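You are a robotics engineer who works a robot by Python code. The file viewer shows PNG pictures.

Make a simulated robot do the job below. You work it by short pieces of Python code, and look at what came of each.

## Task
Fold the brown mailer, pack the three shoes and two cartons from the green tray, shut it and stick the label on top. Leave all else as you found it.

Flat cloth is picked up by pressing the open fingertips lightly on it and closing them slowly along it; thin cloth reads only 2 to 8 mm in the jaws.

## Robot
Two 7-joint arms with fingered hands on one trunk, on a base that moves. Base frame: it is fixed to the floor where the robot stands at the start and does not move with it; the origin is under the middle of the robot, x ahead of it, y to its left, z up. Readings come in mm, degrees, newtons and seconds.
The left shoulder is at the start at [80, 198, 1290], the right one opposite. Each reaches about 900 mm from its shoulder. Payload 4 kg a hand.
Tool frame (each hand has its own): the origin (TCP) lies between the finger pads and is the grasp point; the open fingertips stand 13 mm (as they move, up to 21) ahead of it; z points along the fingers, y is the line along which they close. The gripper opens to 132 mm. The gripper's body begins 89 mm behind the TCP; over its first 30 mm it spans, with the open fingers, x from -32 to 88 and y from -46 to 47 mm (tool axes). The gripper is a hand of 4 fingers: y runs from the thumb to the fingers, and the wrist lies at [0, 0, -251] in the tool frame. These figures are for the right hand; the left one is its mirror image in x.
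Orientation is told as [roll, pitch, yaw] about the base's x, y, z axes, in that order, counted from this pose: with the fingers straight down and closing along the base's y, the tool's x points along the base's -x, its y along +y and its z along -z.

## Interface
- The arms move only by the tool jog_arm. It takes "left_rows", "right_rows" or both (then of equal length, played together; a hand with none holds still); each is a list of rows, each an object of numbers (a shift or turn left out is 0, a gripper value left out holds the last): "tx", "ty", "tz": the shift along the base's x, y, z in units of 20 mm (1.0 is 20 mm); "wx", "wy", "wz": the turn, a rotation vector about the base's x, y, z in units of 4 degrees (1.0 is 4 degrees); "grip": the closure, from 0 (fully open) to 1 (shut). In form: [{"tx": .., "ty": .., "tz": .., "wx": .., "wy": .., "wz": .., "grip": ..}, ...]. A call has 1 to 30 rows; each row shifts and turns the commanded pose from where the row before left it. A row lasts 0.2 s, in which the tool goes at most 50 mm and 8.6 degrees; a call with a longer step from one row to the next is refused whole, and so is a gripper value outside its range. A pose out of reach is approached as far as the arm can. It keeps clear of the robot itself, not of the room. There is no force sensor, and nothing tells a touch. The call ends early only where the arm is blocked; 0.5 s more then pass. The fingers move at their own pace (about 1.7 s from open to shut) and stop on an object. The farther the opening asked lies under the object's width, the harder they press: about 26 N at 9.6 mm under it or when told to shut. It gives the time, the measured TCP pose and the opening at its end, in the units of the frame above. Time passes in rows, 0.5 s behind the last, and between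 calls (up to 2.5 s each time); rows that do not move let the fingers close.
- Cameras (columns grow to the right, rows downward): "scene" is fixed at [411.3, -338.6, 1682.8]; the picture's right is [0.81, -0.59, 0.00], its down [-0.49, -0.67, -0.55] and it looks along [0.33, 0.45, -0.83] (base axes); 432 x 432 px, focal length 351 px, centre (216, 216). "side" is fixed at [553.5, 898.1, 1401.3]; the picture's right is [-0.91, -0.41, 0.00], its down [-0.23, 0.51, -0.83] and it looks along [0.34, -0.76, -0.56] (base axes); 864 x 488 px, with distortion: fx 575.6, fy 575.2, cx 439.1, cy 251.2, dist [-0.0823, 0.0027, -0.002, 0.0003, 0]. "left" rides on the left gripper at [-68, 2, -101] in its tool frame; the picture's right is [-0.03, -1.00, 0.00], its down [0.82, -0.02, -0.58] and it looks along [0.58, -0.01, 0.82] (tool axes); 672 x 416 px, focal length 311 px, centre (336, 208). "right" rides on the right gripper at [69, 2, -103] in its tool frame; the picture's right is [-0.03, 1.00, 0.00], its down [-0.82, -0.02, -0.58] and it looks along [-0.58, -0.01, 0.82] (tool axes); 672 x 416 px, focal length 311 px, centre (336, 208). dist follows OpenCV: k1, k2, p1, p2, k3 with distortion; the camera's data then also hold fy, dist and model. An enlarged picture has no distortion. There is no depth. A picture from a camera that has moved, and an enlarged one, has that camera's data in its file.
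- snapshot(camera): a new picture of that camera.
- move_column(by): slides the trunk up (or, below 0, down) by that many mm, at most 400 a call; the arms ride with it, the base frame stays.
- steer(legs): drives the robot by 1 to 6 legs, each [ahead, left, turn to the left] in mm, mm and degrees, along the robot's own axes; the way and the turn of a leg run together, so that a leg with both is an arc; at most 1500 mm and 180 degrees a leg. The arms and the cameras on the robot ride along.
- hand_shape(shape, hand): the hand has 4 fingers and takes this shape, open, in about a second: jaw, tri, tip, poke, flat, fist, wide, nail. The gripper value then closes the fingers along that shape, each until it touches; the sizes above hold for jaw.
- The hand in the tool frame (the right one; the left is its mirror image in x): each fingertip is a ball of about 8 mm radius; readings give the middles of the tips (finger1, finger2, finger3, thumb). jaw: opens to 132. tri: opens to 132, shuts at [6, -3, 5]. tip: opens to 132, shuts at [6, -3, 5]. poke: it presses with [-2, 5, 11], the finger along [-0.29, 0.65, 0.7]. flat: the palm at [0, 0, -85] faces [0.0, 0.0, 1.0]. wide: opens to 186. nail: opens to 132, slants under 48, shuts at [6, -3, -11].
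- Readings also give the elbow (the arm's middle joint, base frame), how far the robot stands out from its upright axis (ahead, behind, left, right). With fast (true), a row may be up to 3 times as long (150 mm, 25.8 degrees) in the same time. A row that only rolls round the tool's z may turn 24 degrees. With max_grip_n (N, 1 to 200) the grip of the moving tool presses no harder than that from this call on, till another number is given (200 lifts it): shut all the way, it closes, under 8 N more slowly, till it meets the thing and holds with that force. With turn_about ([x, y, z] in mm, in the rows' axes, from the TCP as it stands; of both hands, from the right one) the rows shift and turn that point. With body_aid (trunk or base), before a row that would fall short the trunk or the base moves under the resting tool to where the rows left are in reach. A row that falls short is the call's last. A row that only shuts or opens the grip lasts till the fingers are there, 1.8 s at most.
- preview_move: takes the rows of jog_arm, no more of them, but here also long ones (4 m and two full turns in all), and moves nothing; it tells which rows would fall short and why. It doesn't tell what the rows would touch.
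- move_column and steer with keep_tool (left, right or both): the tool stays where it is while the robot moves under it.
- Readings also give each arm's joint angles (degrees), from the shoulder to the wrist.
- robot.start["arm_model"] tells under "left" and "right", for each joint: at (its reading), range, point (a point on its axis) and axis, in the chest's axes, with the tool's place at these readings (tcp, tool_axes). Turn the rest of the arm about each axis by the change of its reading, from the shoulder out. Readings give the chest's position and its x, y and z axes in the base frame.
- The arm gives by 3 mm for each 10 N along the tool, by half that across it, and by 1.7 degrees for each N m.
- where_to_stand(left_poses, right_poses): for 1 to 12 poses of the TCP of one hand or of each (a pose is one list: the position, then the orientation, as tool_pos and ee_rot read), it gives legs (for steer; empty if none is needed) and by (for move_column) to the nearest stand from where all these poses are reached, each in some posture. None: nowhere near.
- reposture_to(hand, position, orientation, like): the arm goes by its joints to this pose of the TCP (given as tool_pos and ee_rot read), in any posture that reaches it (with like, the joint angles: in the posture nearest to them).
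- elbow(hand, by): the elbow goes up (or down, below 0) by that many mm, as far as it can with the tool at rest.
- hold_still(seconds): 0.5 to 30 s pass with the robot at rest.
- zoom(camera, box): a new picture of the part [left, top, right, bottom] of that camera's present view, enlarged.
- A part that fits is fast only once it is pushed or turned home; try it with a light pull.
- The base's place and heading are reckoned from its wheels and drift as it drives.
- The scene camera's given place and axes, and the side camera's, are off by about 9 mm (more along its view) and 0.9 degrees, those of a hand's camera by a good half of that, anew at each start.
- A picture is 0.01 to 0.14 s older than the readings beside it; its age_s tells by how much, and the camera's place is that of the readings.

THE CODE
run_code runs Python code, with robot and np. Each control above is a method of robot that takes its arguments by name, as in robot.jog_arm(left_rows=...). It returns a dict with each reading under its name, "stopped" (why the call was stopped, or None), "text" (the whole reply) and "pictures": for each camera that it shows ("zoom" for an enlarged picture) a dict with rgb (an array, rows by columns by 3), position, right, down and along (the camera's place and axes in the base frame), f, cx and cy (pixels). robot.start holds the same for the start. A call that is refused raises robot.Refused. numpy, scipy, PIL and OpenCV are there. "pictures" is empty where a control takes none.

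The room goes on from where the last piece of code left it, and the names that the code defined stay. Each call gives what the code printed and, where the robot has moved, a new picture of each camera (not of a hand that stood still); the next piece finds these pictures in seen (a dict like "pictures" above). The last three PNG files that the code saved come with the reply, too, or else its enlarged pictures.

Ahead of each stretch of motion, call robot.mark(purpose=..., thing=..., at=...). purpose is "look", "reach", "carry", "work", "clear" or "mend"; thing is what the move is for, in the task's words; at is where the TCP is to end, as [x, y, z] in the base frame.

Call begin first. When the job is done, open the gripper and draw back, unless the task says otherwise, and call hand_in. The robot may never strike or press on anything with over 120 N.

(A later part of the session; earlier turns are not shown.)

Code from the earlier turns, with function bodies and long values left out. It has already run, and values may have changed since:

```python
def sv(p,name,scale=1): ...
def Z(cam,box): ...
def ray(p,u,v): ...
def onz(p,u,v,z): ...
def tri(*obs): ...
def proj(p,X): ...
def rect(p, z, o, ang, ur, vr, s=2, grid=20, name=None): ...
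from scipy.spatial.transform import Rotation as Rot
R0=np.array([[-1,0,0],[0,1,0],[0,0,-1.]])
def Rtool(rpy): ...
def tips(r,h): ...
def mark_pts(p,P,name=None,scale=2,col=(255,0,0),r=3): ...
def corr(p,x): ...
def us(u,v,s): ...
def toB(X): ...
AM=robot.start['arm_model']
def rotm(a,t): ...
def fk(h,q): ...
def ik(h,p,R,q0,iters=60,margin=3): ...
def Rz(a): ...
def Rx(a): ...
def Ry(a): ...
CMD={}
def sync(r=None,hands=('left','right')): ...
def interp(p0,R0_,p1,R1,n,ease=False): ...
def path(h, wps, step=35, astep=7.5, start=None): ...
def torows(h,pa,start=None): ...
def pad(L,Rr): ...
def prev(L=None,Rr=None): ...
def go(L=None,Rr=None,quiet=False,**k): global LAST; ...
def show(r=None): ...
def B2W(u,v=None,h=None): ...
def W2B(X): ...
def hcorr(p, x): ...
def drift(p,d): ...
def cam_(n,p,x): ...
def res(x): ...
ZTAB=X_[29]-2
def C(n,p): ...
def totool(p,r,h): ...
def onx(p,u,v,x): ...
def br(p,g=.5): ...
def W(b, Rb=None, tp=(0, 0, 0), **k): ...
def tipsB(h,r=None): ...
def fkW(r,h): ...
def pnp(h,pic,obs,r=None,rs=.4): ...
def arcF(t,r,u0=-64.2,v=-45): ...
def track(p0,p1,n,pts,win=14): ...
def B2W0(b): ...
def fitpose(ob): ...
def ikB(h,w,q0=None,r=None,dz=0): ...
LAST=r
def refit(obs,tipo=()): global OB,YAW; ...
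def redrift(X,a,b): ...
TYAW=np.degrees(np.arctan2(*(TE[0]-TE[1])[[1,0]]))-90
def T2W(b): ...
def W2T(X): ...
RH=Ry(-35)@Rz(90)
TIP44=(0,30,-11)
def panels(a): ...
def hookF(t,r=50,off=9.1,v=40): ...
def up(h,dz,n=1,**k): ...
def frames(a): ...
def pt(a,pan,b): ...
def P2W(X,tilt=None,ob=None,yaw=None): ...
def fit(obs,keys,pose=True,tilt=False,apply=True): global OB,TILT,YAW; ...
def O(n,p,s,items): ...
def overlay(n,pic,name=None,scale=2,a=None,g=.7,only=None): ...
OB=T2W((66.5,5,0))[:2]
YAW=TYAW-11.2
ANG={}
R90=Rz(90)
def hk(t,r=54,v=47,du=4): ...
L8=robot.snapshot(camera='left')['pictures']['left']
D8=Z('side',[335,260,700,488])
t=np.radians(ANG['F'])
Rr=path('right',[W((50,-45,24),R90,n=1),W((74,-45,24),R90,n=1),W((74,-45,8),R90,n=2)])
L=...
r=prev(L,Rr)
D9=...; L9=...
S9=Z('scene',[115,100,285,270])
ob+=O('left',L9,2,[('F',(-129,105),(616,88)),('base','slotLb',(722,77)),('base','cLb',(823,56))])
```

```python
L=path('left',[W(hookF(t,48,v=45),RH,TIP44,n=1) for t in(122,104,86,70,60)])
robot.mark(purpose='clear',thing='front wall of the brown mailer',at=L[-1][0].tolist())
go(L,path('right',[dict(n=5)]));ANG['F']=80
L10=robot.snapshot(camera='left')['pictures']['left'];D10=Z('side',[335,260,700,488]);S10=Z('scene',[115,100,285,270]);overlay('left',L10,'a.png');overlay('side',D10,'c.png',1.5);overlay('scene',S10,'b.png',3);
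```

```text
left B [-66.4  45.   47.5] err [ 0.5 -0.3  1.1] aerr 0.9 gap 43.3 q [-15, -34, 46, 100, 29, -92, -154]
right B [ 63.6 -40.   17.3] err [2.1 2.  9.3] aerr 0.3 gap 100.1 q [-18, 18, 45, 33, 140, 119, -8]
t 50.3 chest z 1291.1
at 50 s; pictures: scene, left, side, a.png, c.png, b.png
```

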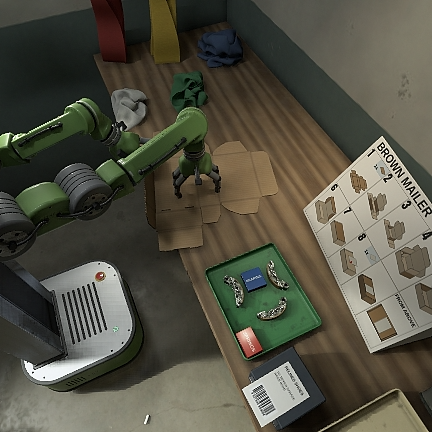

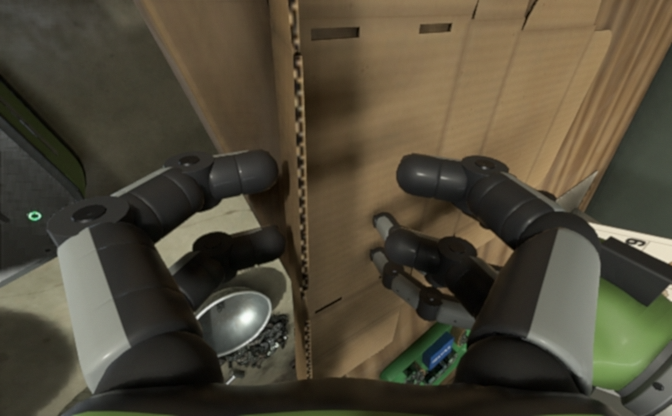

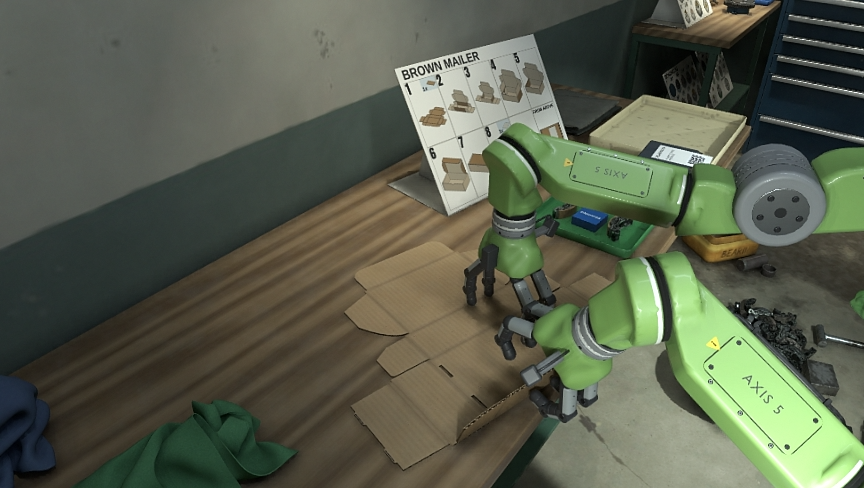

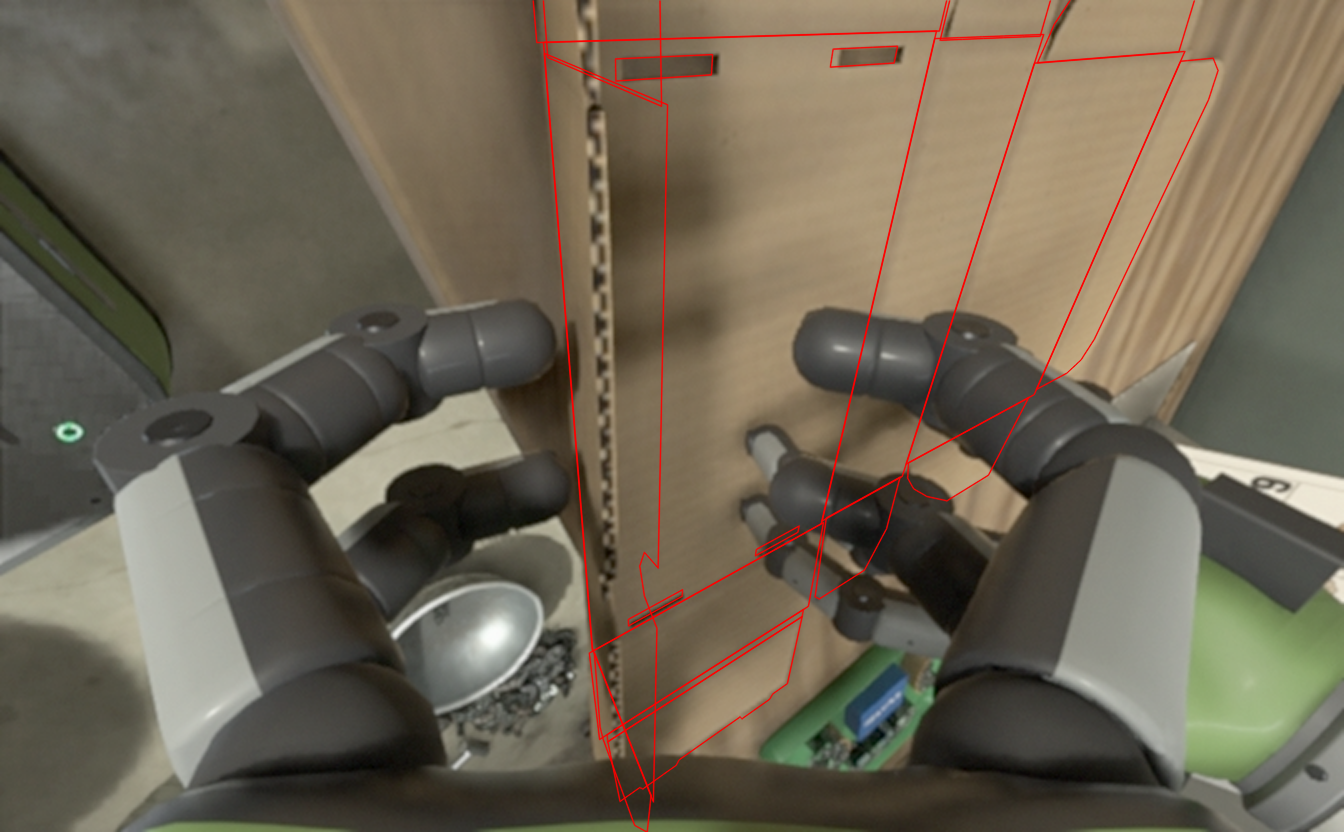

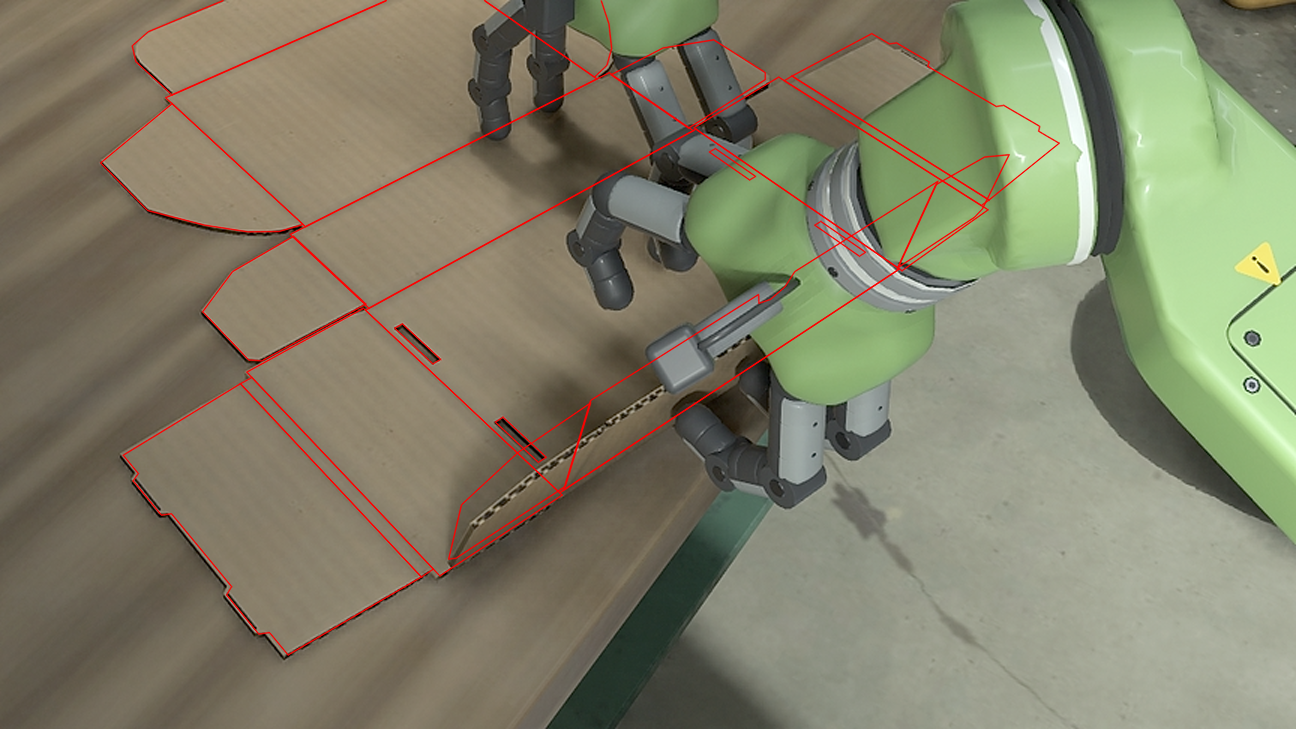

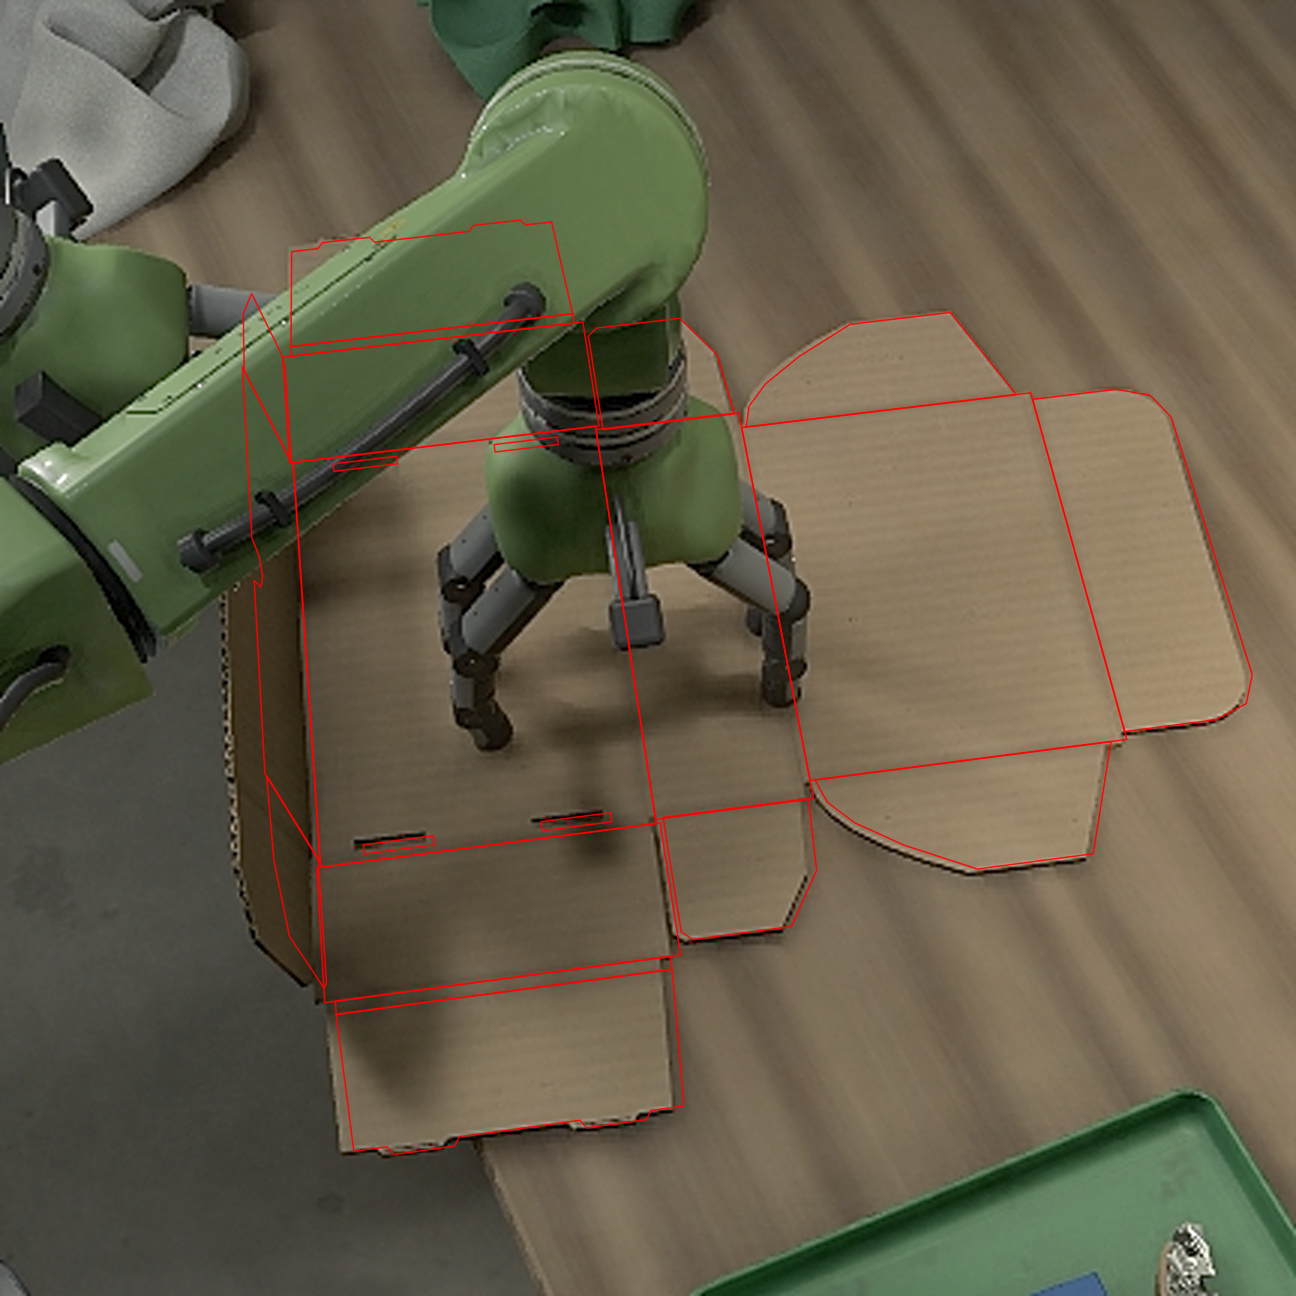

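```python
ob=O('side',D10,1.5,[('eFL','earLf',(473,524)),('IL','Lin_f',(285,656)),('IL','Lin_b',(121,455)),('dL','lidL',(101,162)),('base','slotLf',(519,441)),('base','slotLb',(417,343))])+O('left',L10,2,[('F',(-129,105),(596,107)),('base','slotLf',(670,67))])+O('scene',S10,3,[('eFR','earRf',(253,936)),('base','slotRf',(391,840)),('base','slotRb',(568,818)),('IR','Rin_f',(341,1151)),('dR','lidR',(1089,854))])
fit(ob,['F','eFR','SR'])
```

```text
T [79.5  7.1] yaw-T -16.1 tilt [-0.  0.  0.] {'F': 70.7, 'eFR': -3.7, 'SR': 2.2}
res [1.5 0.2 0.4 0.5 0.3 0.6 2.  2.3 2.1 0.9 1.  1.3 1.1]
at 50 s; pictures: none, as the robot has not moved
```

```python
RP=Ry(-22)@Rz(90);PIN=(0,0,-11)
PW=np.array([-66-46*np.cos(np.radians(70.7)),45,1.1+46*np.sin(np.radians(70.7))])
HKR=(0,-30,-11)
def RHk(psi,t=42): return Ry(-psi)@Rx(t)
Rr=path('right',[W((66,-45,45),R90,n=2),W((130,-150,85),Ry(-15)@Rx(20)@Rz(45),HKR,g=.5,n=7)])
L=path('left',[W(PW+[0,0,2],Ry(-28)@Rz(90),PIN,n=2,g=.72),W(PW,RP,PIN,n=2,g=.85),dict(n=1,g=1),dict(n=4)])
r=prev(L,Rr)
if 'every row is in reach' in r['text']:
    robot.mark(purpose='reach',thing='front wall of the brown mailer',at=L[-1][0].tolist())
    go(L,Rr,max_grip_n=16);print(LAST['left_fingertips'])
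    overlay('left',robot.snapshot(camera='left')['pictures']['left'],'a.png');overlay('side',Z('side',[335,260,700,488]),'c.png',1.5);
```

```text
every row is in reach
left fingertips at the last pose, as now bent (base frame): [[655.0, 418.0, 854.0], [638.0, 386.0, 854.0], [687.0, 359.0, 876.0], [704.0, 391.0, 876.0]]
right fingertips at the last pose, as now bent (base frame): [[723.0, 199.0, 888.0], [753.0, 210.0, 903.0], [793.0, 100.0, 897.0], [761.0, 90.0, 882.0]]
left B [-77.9  43.4  35.5] err [-1.5 -1.1  1.1] aerr 0.7 gap 0.2 q [-15, -29, 51, 91, 38, -112, -145]
right B [ 108.5 -126.2   76.5] err [-1.5  0.9 -0.1] aerr 0.1 gap 68.7 q [-1, -4, 52, 64, 157, 114, 26]
t 52.6 chest z 1288.6
[[-18.0, 10.2, -10.3], [18.1, 10.0, -9.5], [17.1, -8.3, -10.2], [-18.5, -6.5, -10.7]]
at 53 s; pictures: scene, right, left, side, a.png, c.png
```

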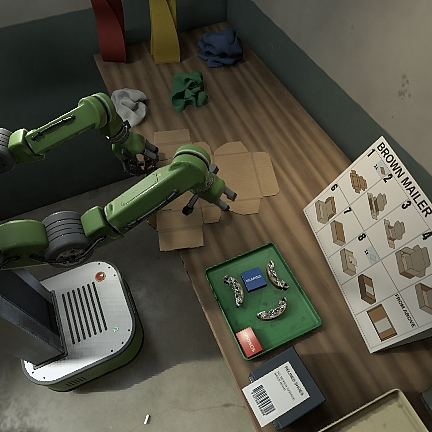

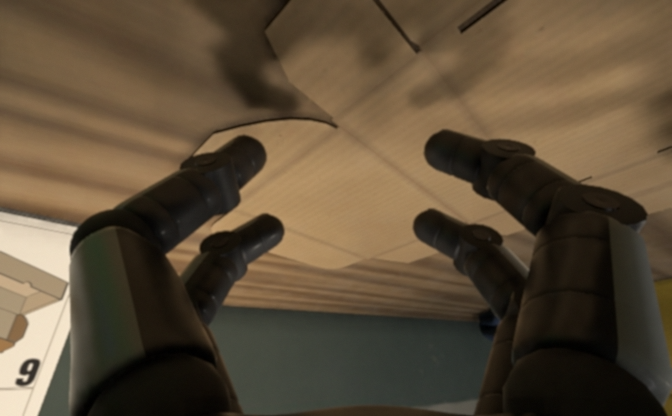

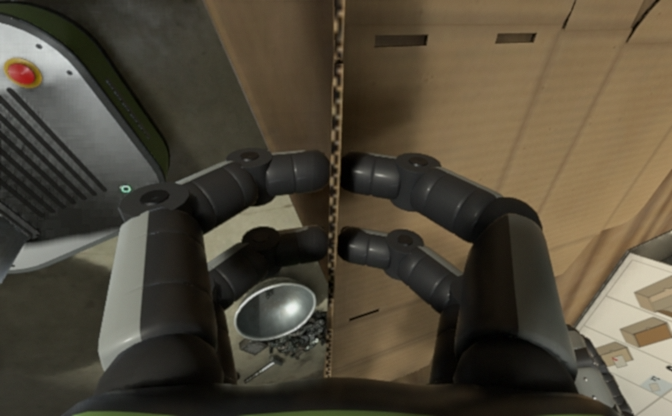

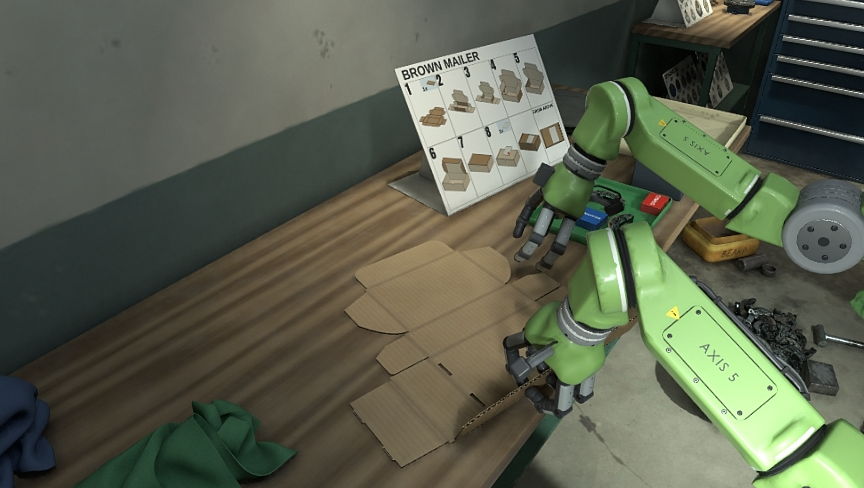

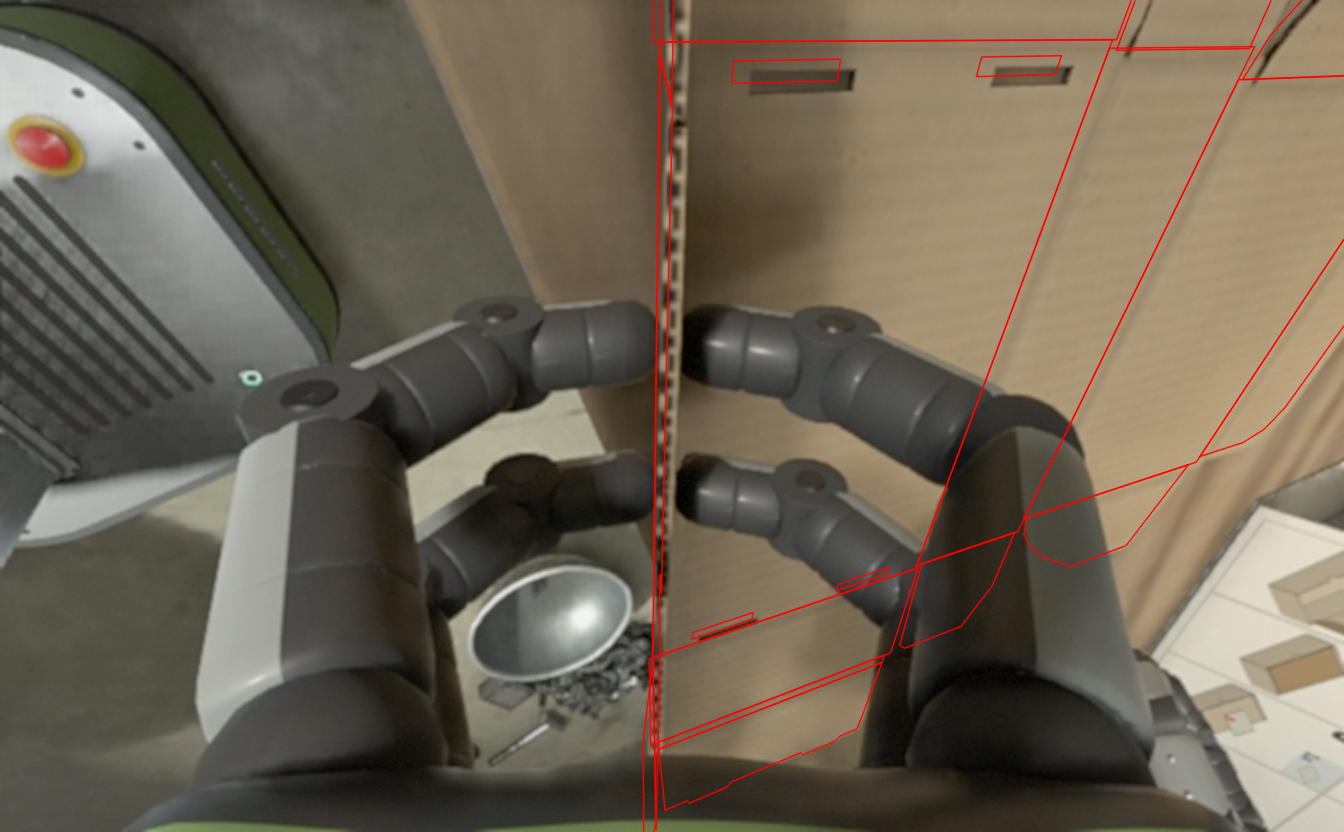

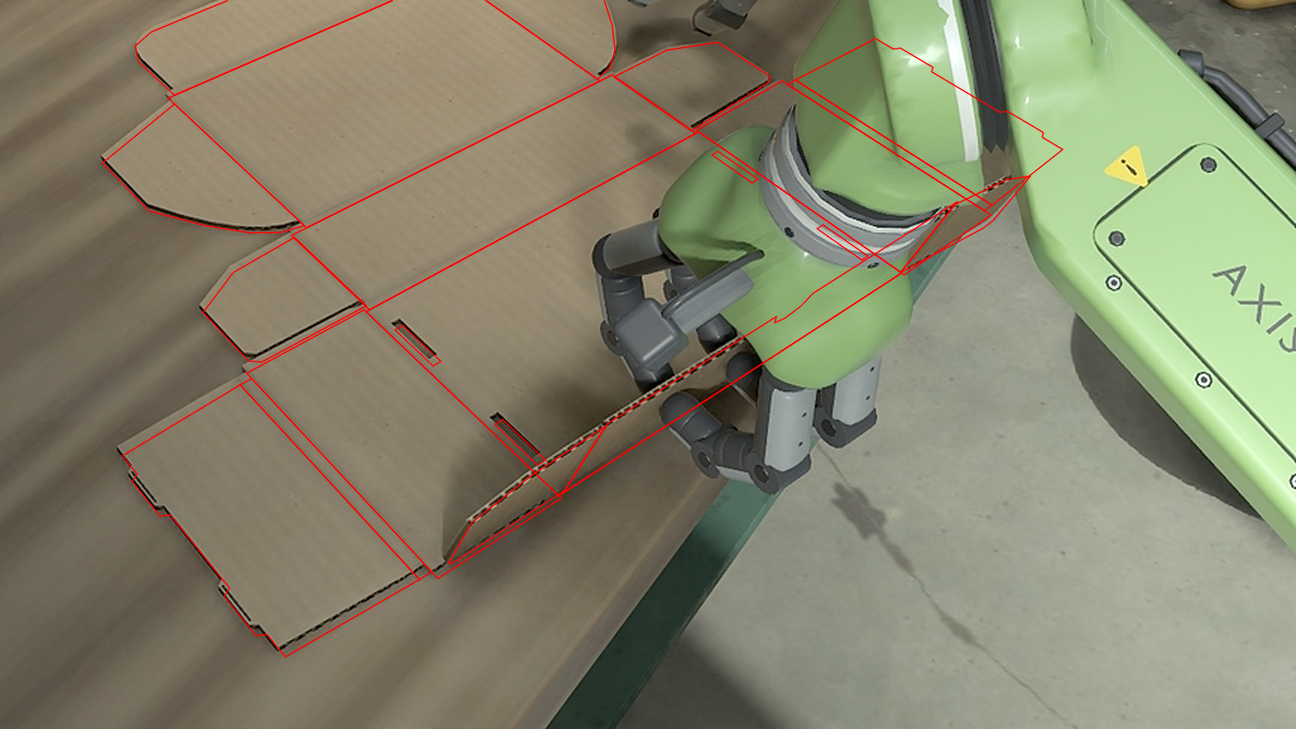

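```python
OBs,YAWs=OB.copy(),YAW;OBt=T2W((34,2,0))[:2];wl=[]
for s in np.linspace(0,1,6)[1:]:
    OB=OBs+(OBt-OBs)*s;YAW=YAWs+(TYAW+.4-YAWs)*s;wl.append(W(PW,RP,PIN,n=1))
piv=np.array([-34,0,0.])
for ph in(4,8,12): wl.append(W(piv+Ry(-ph)@(PW-piv),Ry(-ph)@RP,PIN,n=1))
L=path('left',wl)
Rr=path('right',[W((190,-210,60),Ry(-20)@Rx(36)@Rz(10),HKR,g=.667,n=6),W((200,-205,32),RHk(22),HKR,n=2)])
r=prev(L,Rr)
if 'every row is in reach' in r['text']:
    robot.mark(purpose='carry',thing='brown mailer blank, tipped on the edge of the bench',at=L[-1][0].tolist())
    go(L,Rr);TILT=np.array([0,-12,34*np.sin(np.radians(12))])
    R11=robot.snapshot(camera='right')['pictures']['right'];D11=Z('side',[335,240,700,488]);S11=Z('scene',[115,100,285,270]);overlay('right',R11,'a.png');overlay('side',D11,'c.png',1.5);overlay('scene',S11,'b.png',3);
```

```text
right hand would fall short: row 3, 4, 5, 6, 7, 8 (row 3: joint 5 at its end (1 is at the shoulder); short by 5.0 mm and 2.0 degrees; another posture of the arm reaches the last pose; with body_aid the robot looks for a place from which the rows are in reach)
left fingertips at the last pose, as now bent (base frame): [[593.0, 397.0, 848.0], [586.0, 362.0, 848.0], [600.0, 359.0, 858.0], [607.0, 394.0, 857.0]]
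right fingertips at the last pose, as now bent (base frame): [[810.0, 138.0, 877.0], [842.0, 130.0, 891.0], [848.0, 74.0, 847.0], [817.0, 80.0, 830.0]]
at 53 s; pictures: scene, side
```

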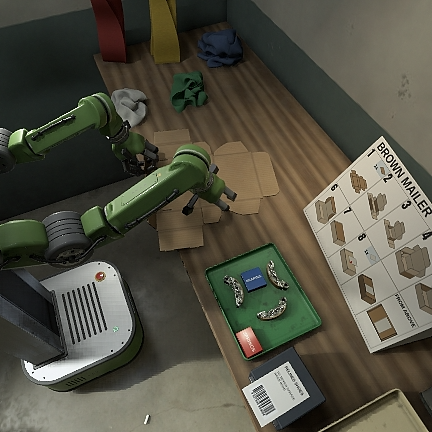

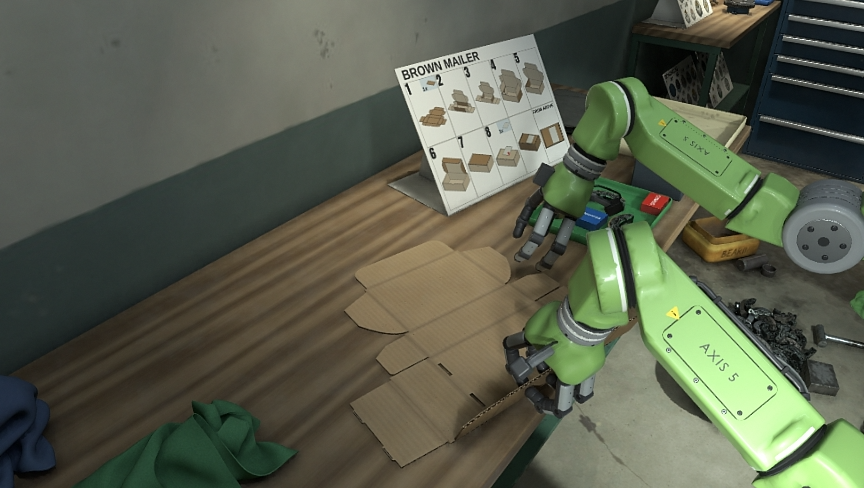

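```python
def sols(h,w,n=40,r=None,dz=0,seed=0):
    rng=np.random.default_rng(seed);lim=np.array(AM[h]['range']);out={}
    for i in range(n):
        q0=rng.uniform(lim[:,0],lim[:,1]);q0[:4]=[0,-20,55,70]
        q,e=ikB(h,w,q0,r,dz)
        if e<1:
            k=(int(np.sign(q[5])),int(q[4]>0),int(q[6]>0));m=min((q-lim[:,0])[4:].min(),(lim[:,1]-q)[4:].min())
            if k not in out or m>out[k][0]: out[k]=(m,q.round().astype(int).tolist())
    return [v[1] for k,v in sorted(out.items())]
tests={'down yaw0':W((0,-50,10),np.eye(3)),'down yaw90':W((0,-50,10),Rz(90)),'lid0':W((200,-135,32),RHk(22),HKR),'lid50':W((150,-135,105),RHk(45),HKR),'lid95':W((50,-135,135),RHk(80),HKR),
'sidehook':W((-55,-205,-14),RH,TIP44),'side up':W((-20,-125,105),Rx(20),TIP44),'tray':W((100,-400,20),np.eye(3)),'tray90':W((100,-400,20),Rz(90)),'tray-90':W((100,-400,20),Rz(-90)),'label':W((-40,-610,90),Ry(-80)@Rz(90)),'label2':W((-40,-610,90),Ry(-80)@Rz(-90)),'lab box':W((-20,-20,90),Ry(-80)@Rz(90)),'lab box2':W((-20,-20,90),Ry(-80)@Rz(-90))}
for k,w in tests.items(): print(k,sols('right',w))
print('now',sols('right',dict(p=CMD['right'][0],R=CMD['right'][1])))
```

```text
down yaw0 [[-23, -13, 84, 21, 37, -113, -30], [-23, -6, 55, 55, 132, 132, 65]]
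down yaw90 [[-23, -13, 82, 24, 38, -114, -119], [-23, -7, 59, 52, 133, 130, -24]]
lid0 [[6, 24, 51, 5, 71, -84, -93], [6, 24, 51, 5, -157, 84, 39]]
lid50 [[7, -11, 57, 58, 75, -86, -93], [7, -20, 87, 24, -147, 76, 30]]
lid95 [[12, -9, -7, 120, 90, -68, -133], [12, -61, 92, 48, -108, 63, -18], [12, -34, 39, 93, -122, 66, 3]]
sidehook [[-4, -8, -17, 134, 24, -88, -151], [-4, -10, -14, 133, 152, 88, -22]]
side up [[2, -30, 92, 43, 69, -133, -38], [2, -27, 84, 52, 148, 139, 42]]
tray [[20, 22, 60, 5, 33, -105, -76], [20, 34, 8, 64, 131, 133, 22]]
tray90 [[20, 42, -10, 74, 50, -135, -149], [20, 31, 14, 59, 132, 131, -67]]
tray-90 [[20, 22, 60, 5, 33, -105, 14], [20, 30, 16, 57, 133, 131, 113]]
label [[73, -9, 48, 47, 106, -86, 113], [73, -14, 74, 14, -120, 85, -128]]
label2 [[73, 10, 3, 82, 104, -88, -57], [73, -14, 73, 15, -120, 85, 52]]
lab box [[-55, -47, 57, 75, -64, -65, -73], [-55, -60, 83, 52, 75, 64, 83]]
lab box2 [[-55, -18, 3, 112, -56, -68, 95], [-55, -57, 77, 58, 77, 64, -100]]
now [[-1, -14, 88, 25, 43, -94, -92], [-1, 19, 6, 97, 150, 127, 21]]
at 53 s; pictures: none, as the robot has not moved
```

```python
L=path('left',wl[:5])
Rr=path('right',[W((70,-235,190),Ry(-40)@Rx(5)@Rz(30),HKR,g=.667,n=5)])
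r=prev(L,Rr)
def rpy(R): return Rot.from_matrix(R@R0.T).as_euler('xyz',degrees=True).tolist()
def repost(h,w,like):
    global LAST
    r=robot.reposture_to(hand=h,position=w['p'].tolist(),orientation=rpy(w['R']),like=[float(x) for x in like]);LAST=r;CMD[h]=(w['p'],w['R']);print(r['stopped']);show(r);return r
wB=W((120,-235,170),RHk(35,35),HKR);qB,e=ikB('right',wB,[6,-20,70,50,75,-86,-93]);print(qB,e)
if 'every row is in reach' in r['text']:
    robot.mark(purpose='carry',thing='brown mailer blank to the edge of the bench',at=L[-1][0].tolist())
    go(L,Rr)
    robot.mark(purpose='reach',thing='lid of the brown mailer',at=wB['p'].tolist())
    repost('right',wB,qB)
    TILT=np.zeros(3);D11=Z('side',[335,240,700,488]);S11=Z('scene',[115,100,285,270]);overlay('side',D11,'c.png',1.5);overlay('scene',S11,'b.png',3);
```

```text
every row is in reach
left fingertips at the last pose, as now bent (base frame): [[600.0, 396.0, 861.0], [592.0, 361.0, 861.0], [609.0, 357.0, 868.0], [616.0, 392.0, 867.0]]
right fingertips at the last pose, as now bent (base frame): [[673.0, 128.0, 972.0], [698.0, 140.0, 994.0], [716.0, 73.0, 1013.0], [692.0, 57.0, 991.0]]
[  17.8  -15.3   81.3   44.8   78.  -108.   -76.5] 0.005410349576985067
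left B [-76.8  42.8  34.8] err [-0.2 -2.2  0.4] aerr 0.7 gap 0.2 q [-29, -38, 52, 99, 28, -114, -116]
right B [  63.8 -206.2  175.4] err [0.1 2.  1.7] aerr 0.3 gap 42.5 q [2, -29, 64, 94, 152, 107, 24]
t 54.6 chest z 1290.0
None
left B [-77.1  43.3  34. ] err [-0.4 -1.6 -0.4] aerr 0.7 gap 0.2 q [-29, -39, 54, 97, 27, -113, -116]
right B [ 115.4 -204.   178.3] err [0.2 0.1 1.6] aerr 0.2 gap 42.4 q [18, -9, 64, 62, 82, -115, -69]
t 60.4 chest z 1291.4
at 60 s; pictures: scene, right, left, side, c.png, b.png
```

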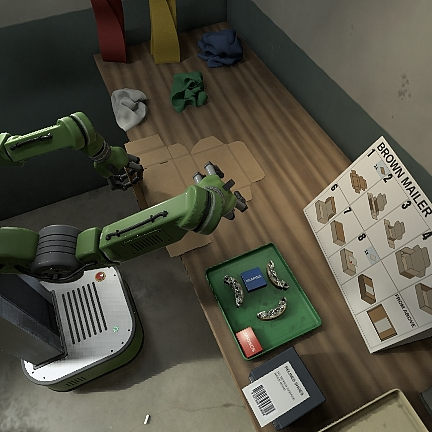

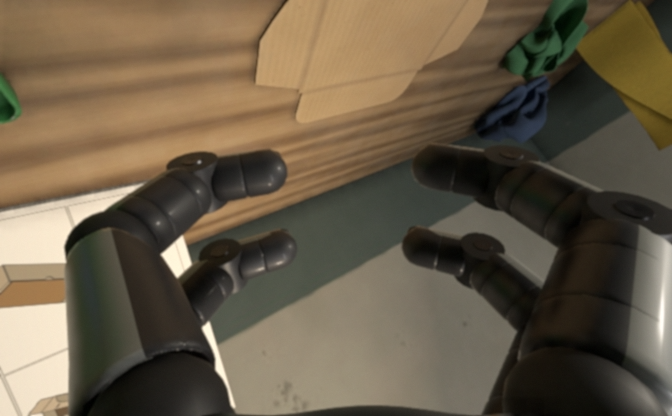

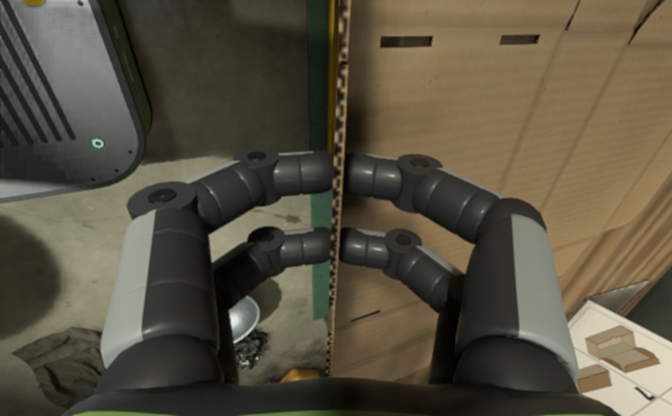

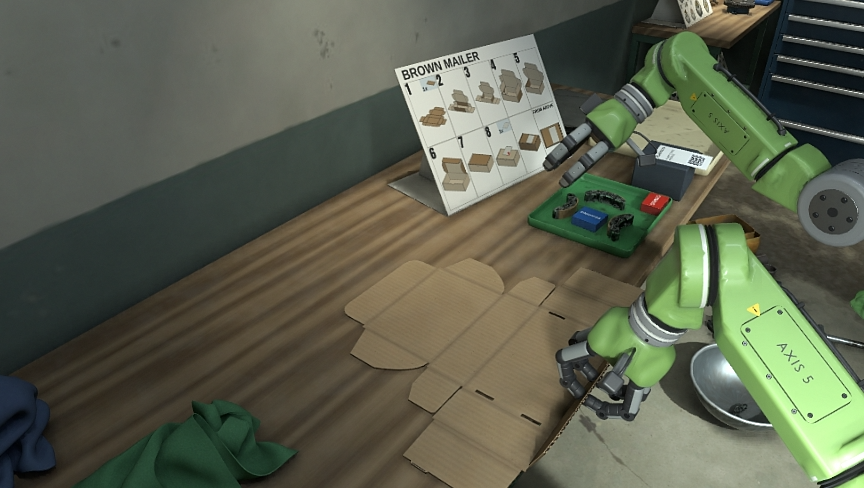

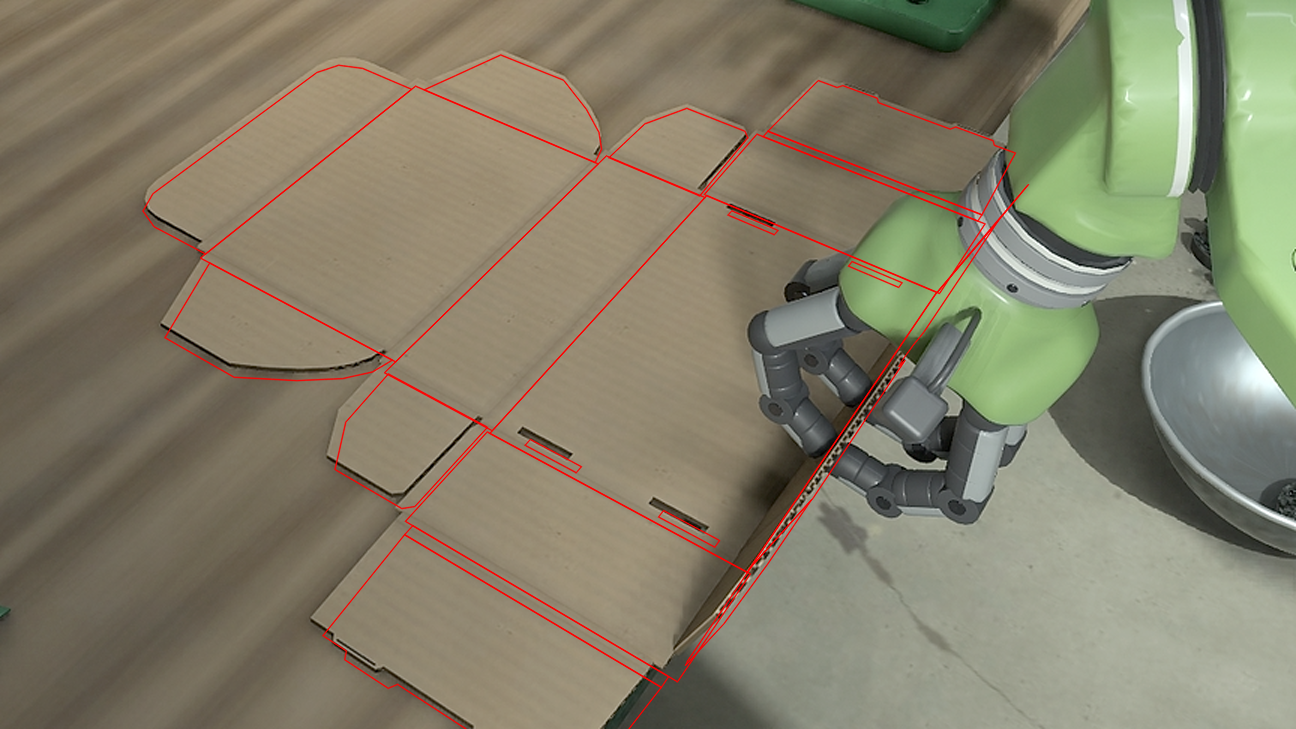

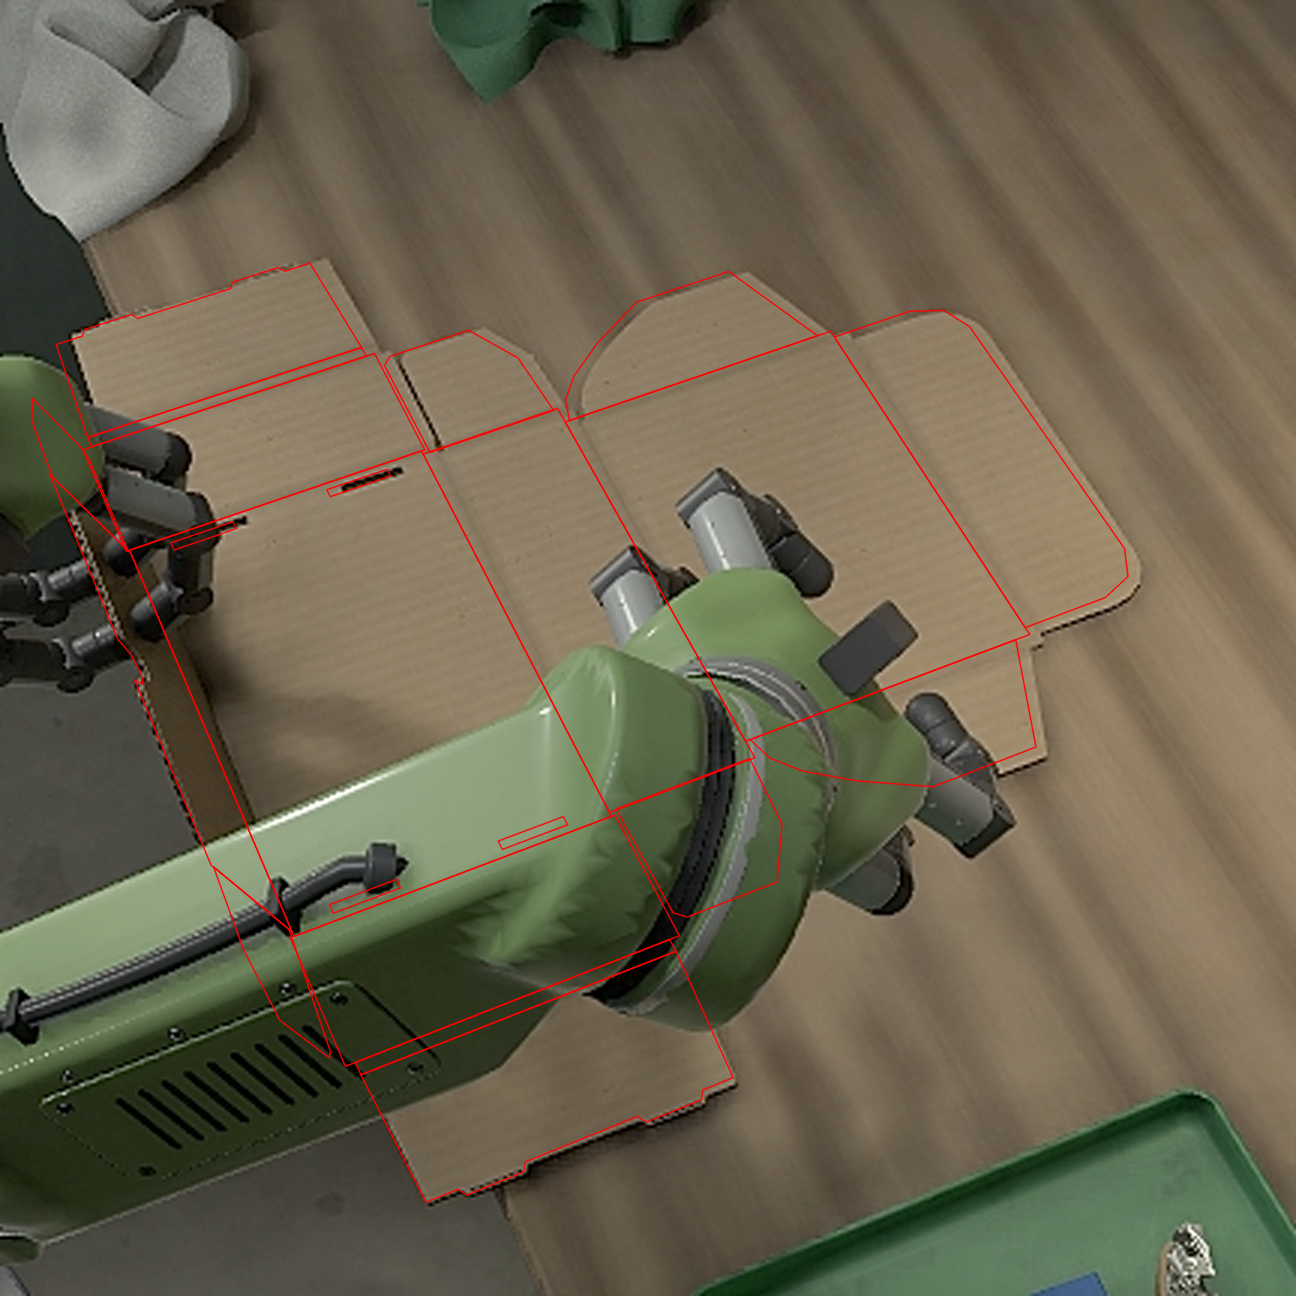

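```python
ob=O('side',D11,1.5,[('IL','Lin_b',(310,618)),('dL','lidL',(161,322)),('base','slotLf',(678,514)),('base','slotLb',(545,442)),('base','cLb',(481,418)),('dR','lidR',(499,50)),('base','slotRb',(750,214))])+O('scene',S11,3,[('IL','Lin_b',(327,258)),('IL','Lin_f',(71,337)),('base','slotLb',(372,478)),('dL','lidL',(747,272)),('dR','lidR',(1046,756)),('IR','Rin_b',(737,1080)),('IR','Rin_f',(427,1200))])
fit(ob,['SR'])
pinW=CMD['left'][0]+CMD['left'][1]@np.array(PIN);Pb=W2B(pinW);print(Pb)
OB=OB-(Rz(YAW)@[3,0,0])[:2];ue=-W2T(np.r_[OB,ZTAB])[0]+1;piv=np.array([ue,0,0.]);print(ue)
L=path('left',[dict(n=2)]+[W(piv+Ry(-ph)@(Pb-piv),Ry(-ph)@RP,PIN,n=1) for ph in(3,6,9,12)])
Rr=path('right',[W((195,-208,60),RHk(24),HKR,n=4),W((200,-205,32),RHk(22),HKR,n=2)])
r=prev(L,Rr)
if 'every row is in reach' in r['text']:
    robot.mark(purpose='reach',thing='lid of the brown mailer',at=Rr[-1][0].tolist())
    go(L,Rr);TILT=np.array([0,-12,-ue*np.sin(np.radians(12))])
    R11=robot.snapshot(camera='right')['pictures']['right'];D11=Z('side',[335,240,700,488]);S11=Z('scene',[115,100,285,270]);overlay('right',R11,'a.png');overlay('side',D11,'c.png',1.5);overlay('scene',S11,'b.png',3);
```

```text
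T [38.6  0.2] yaw-T -0.5 tilt [ 0. -0.  0.] {'SR': 2.8}
res [0.8 1.3 2.2 1.6 1.  2.1 1.7 1.3 1.6 1.4 0.6 0.9 0.3 0.4]
[-86.5  45.5  44.5]
-34.61137676252301
every row is in reach
left fingertips at the last pose, as now bent (base frame): [[593.0, 398.0, 850.0], [584.0, 363.0, 850.0], [596.0, 360.0, 858.0], [604.0, 395.0, 858.0]]
right fingertips at the last pose, as now bent (base frame): [[804.0, 119.0, 882.0], [836.0, 111.0, 896.0], [841.0, 64.0, 858.0], [808.0, 72.0, 845.0]]
left B [-88.2  44.6  26.5] err [ 0.1 -1.   2.8] aerr 1.0 gap 0.2 q [-35, -45, 44, 107, 10, -93, -119]
right B [ 193.8 -175.7   43.4] err [-1.8  0.1  0.3] aerr 0.4 gap 42.4 q [14, 26, 31, 31, 76, -99, -85]
t 62.1 chest z 1291.4
at 62 s; pictures: scene, right, left, side, a.png, c.png, b.png
```

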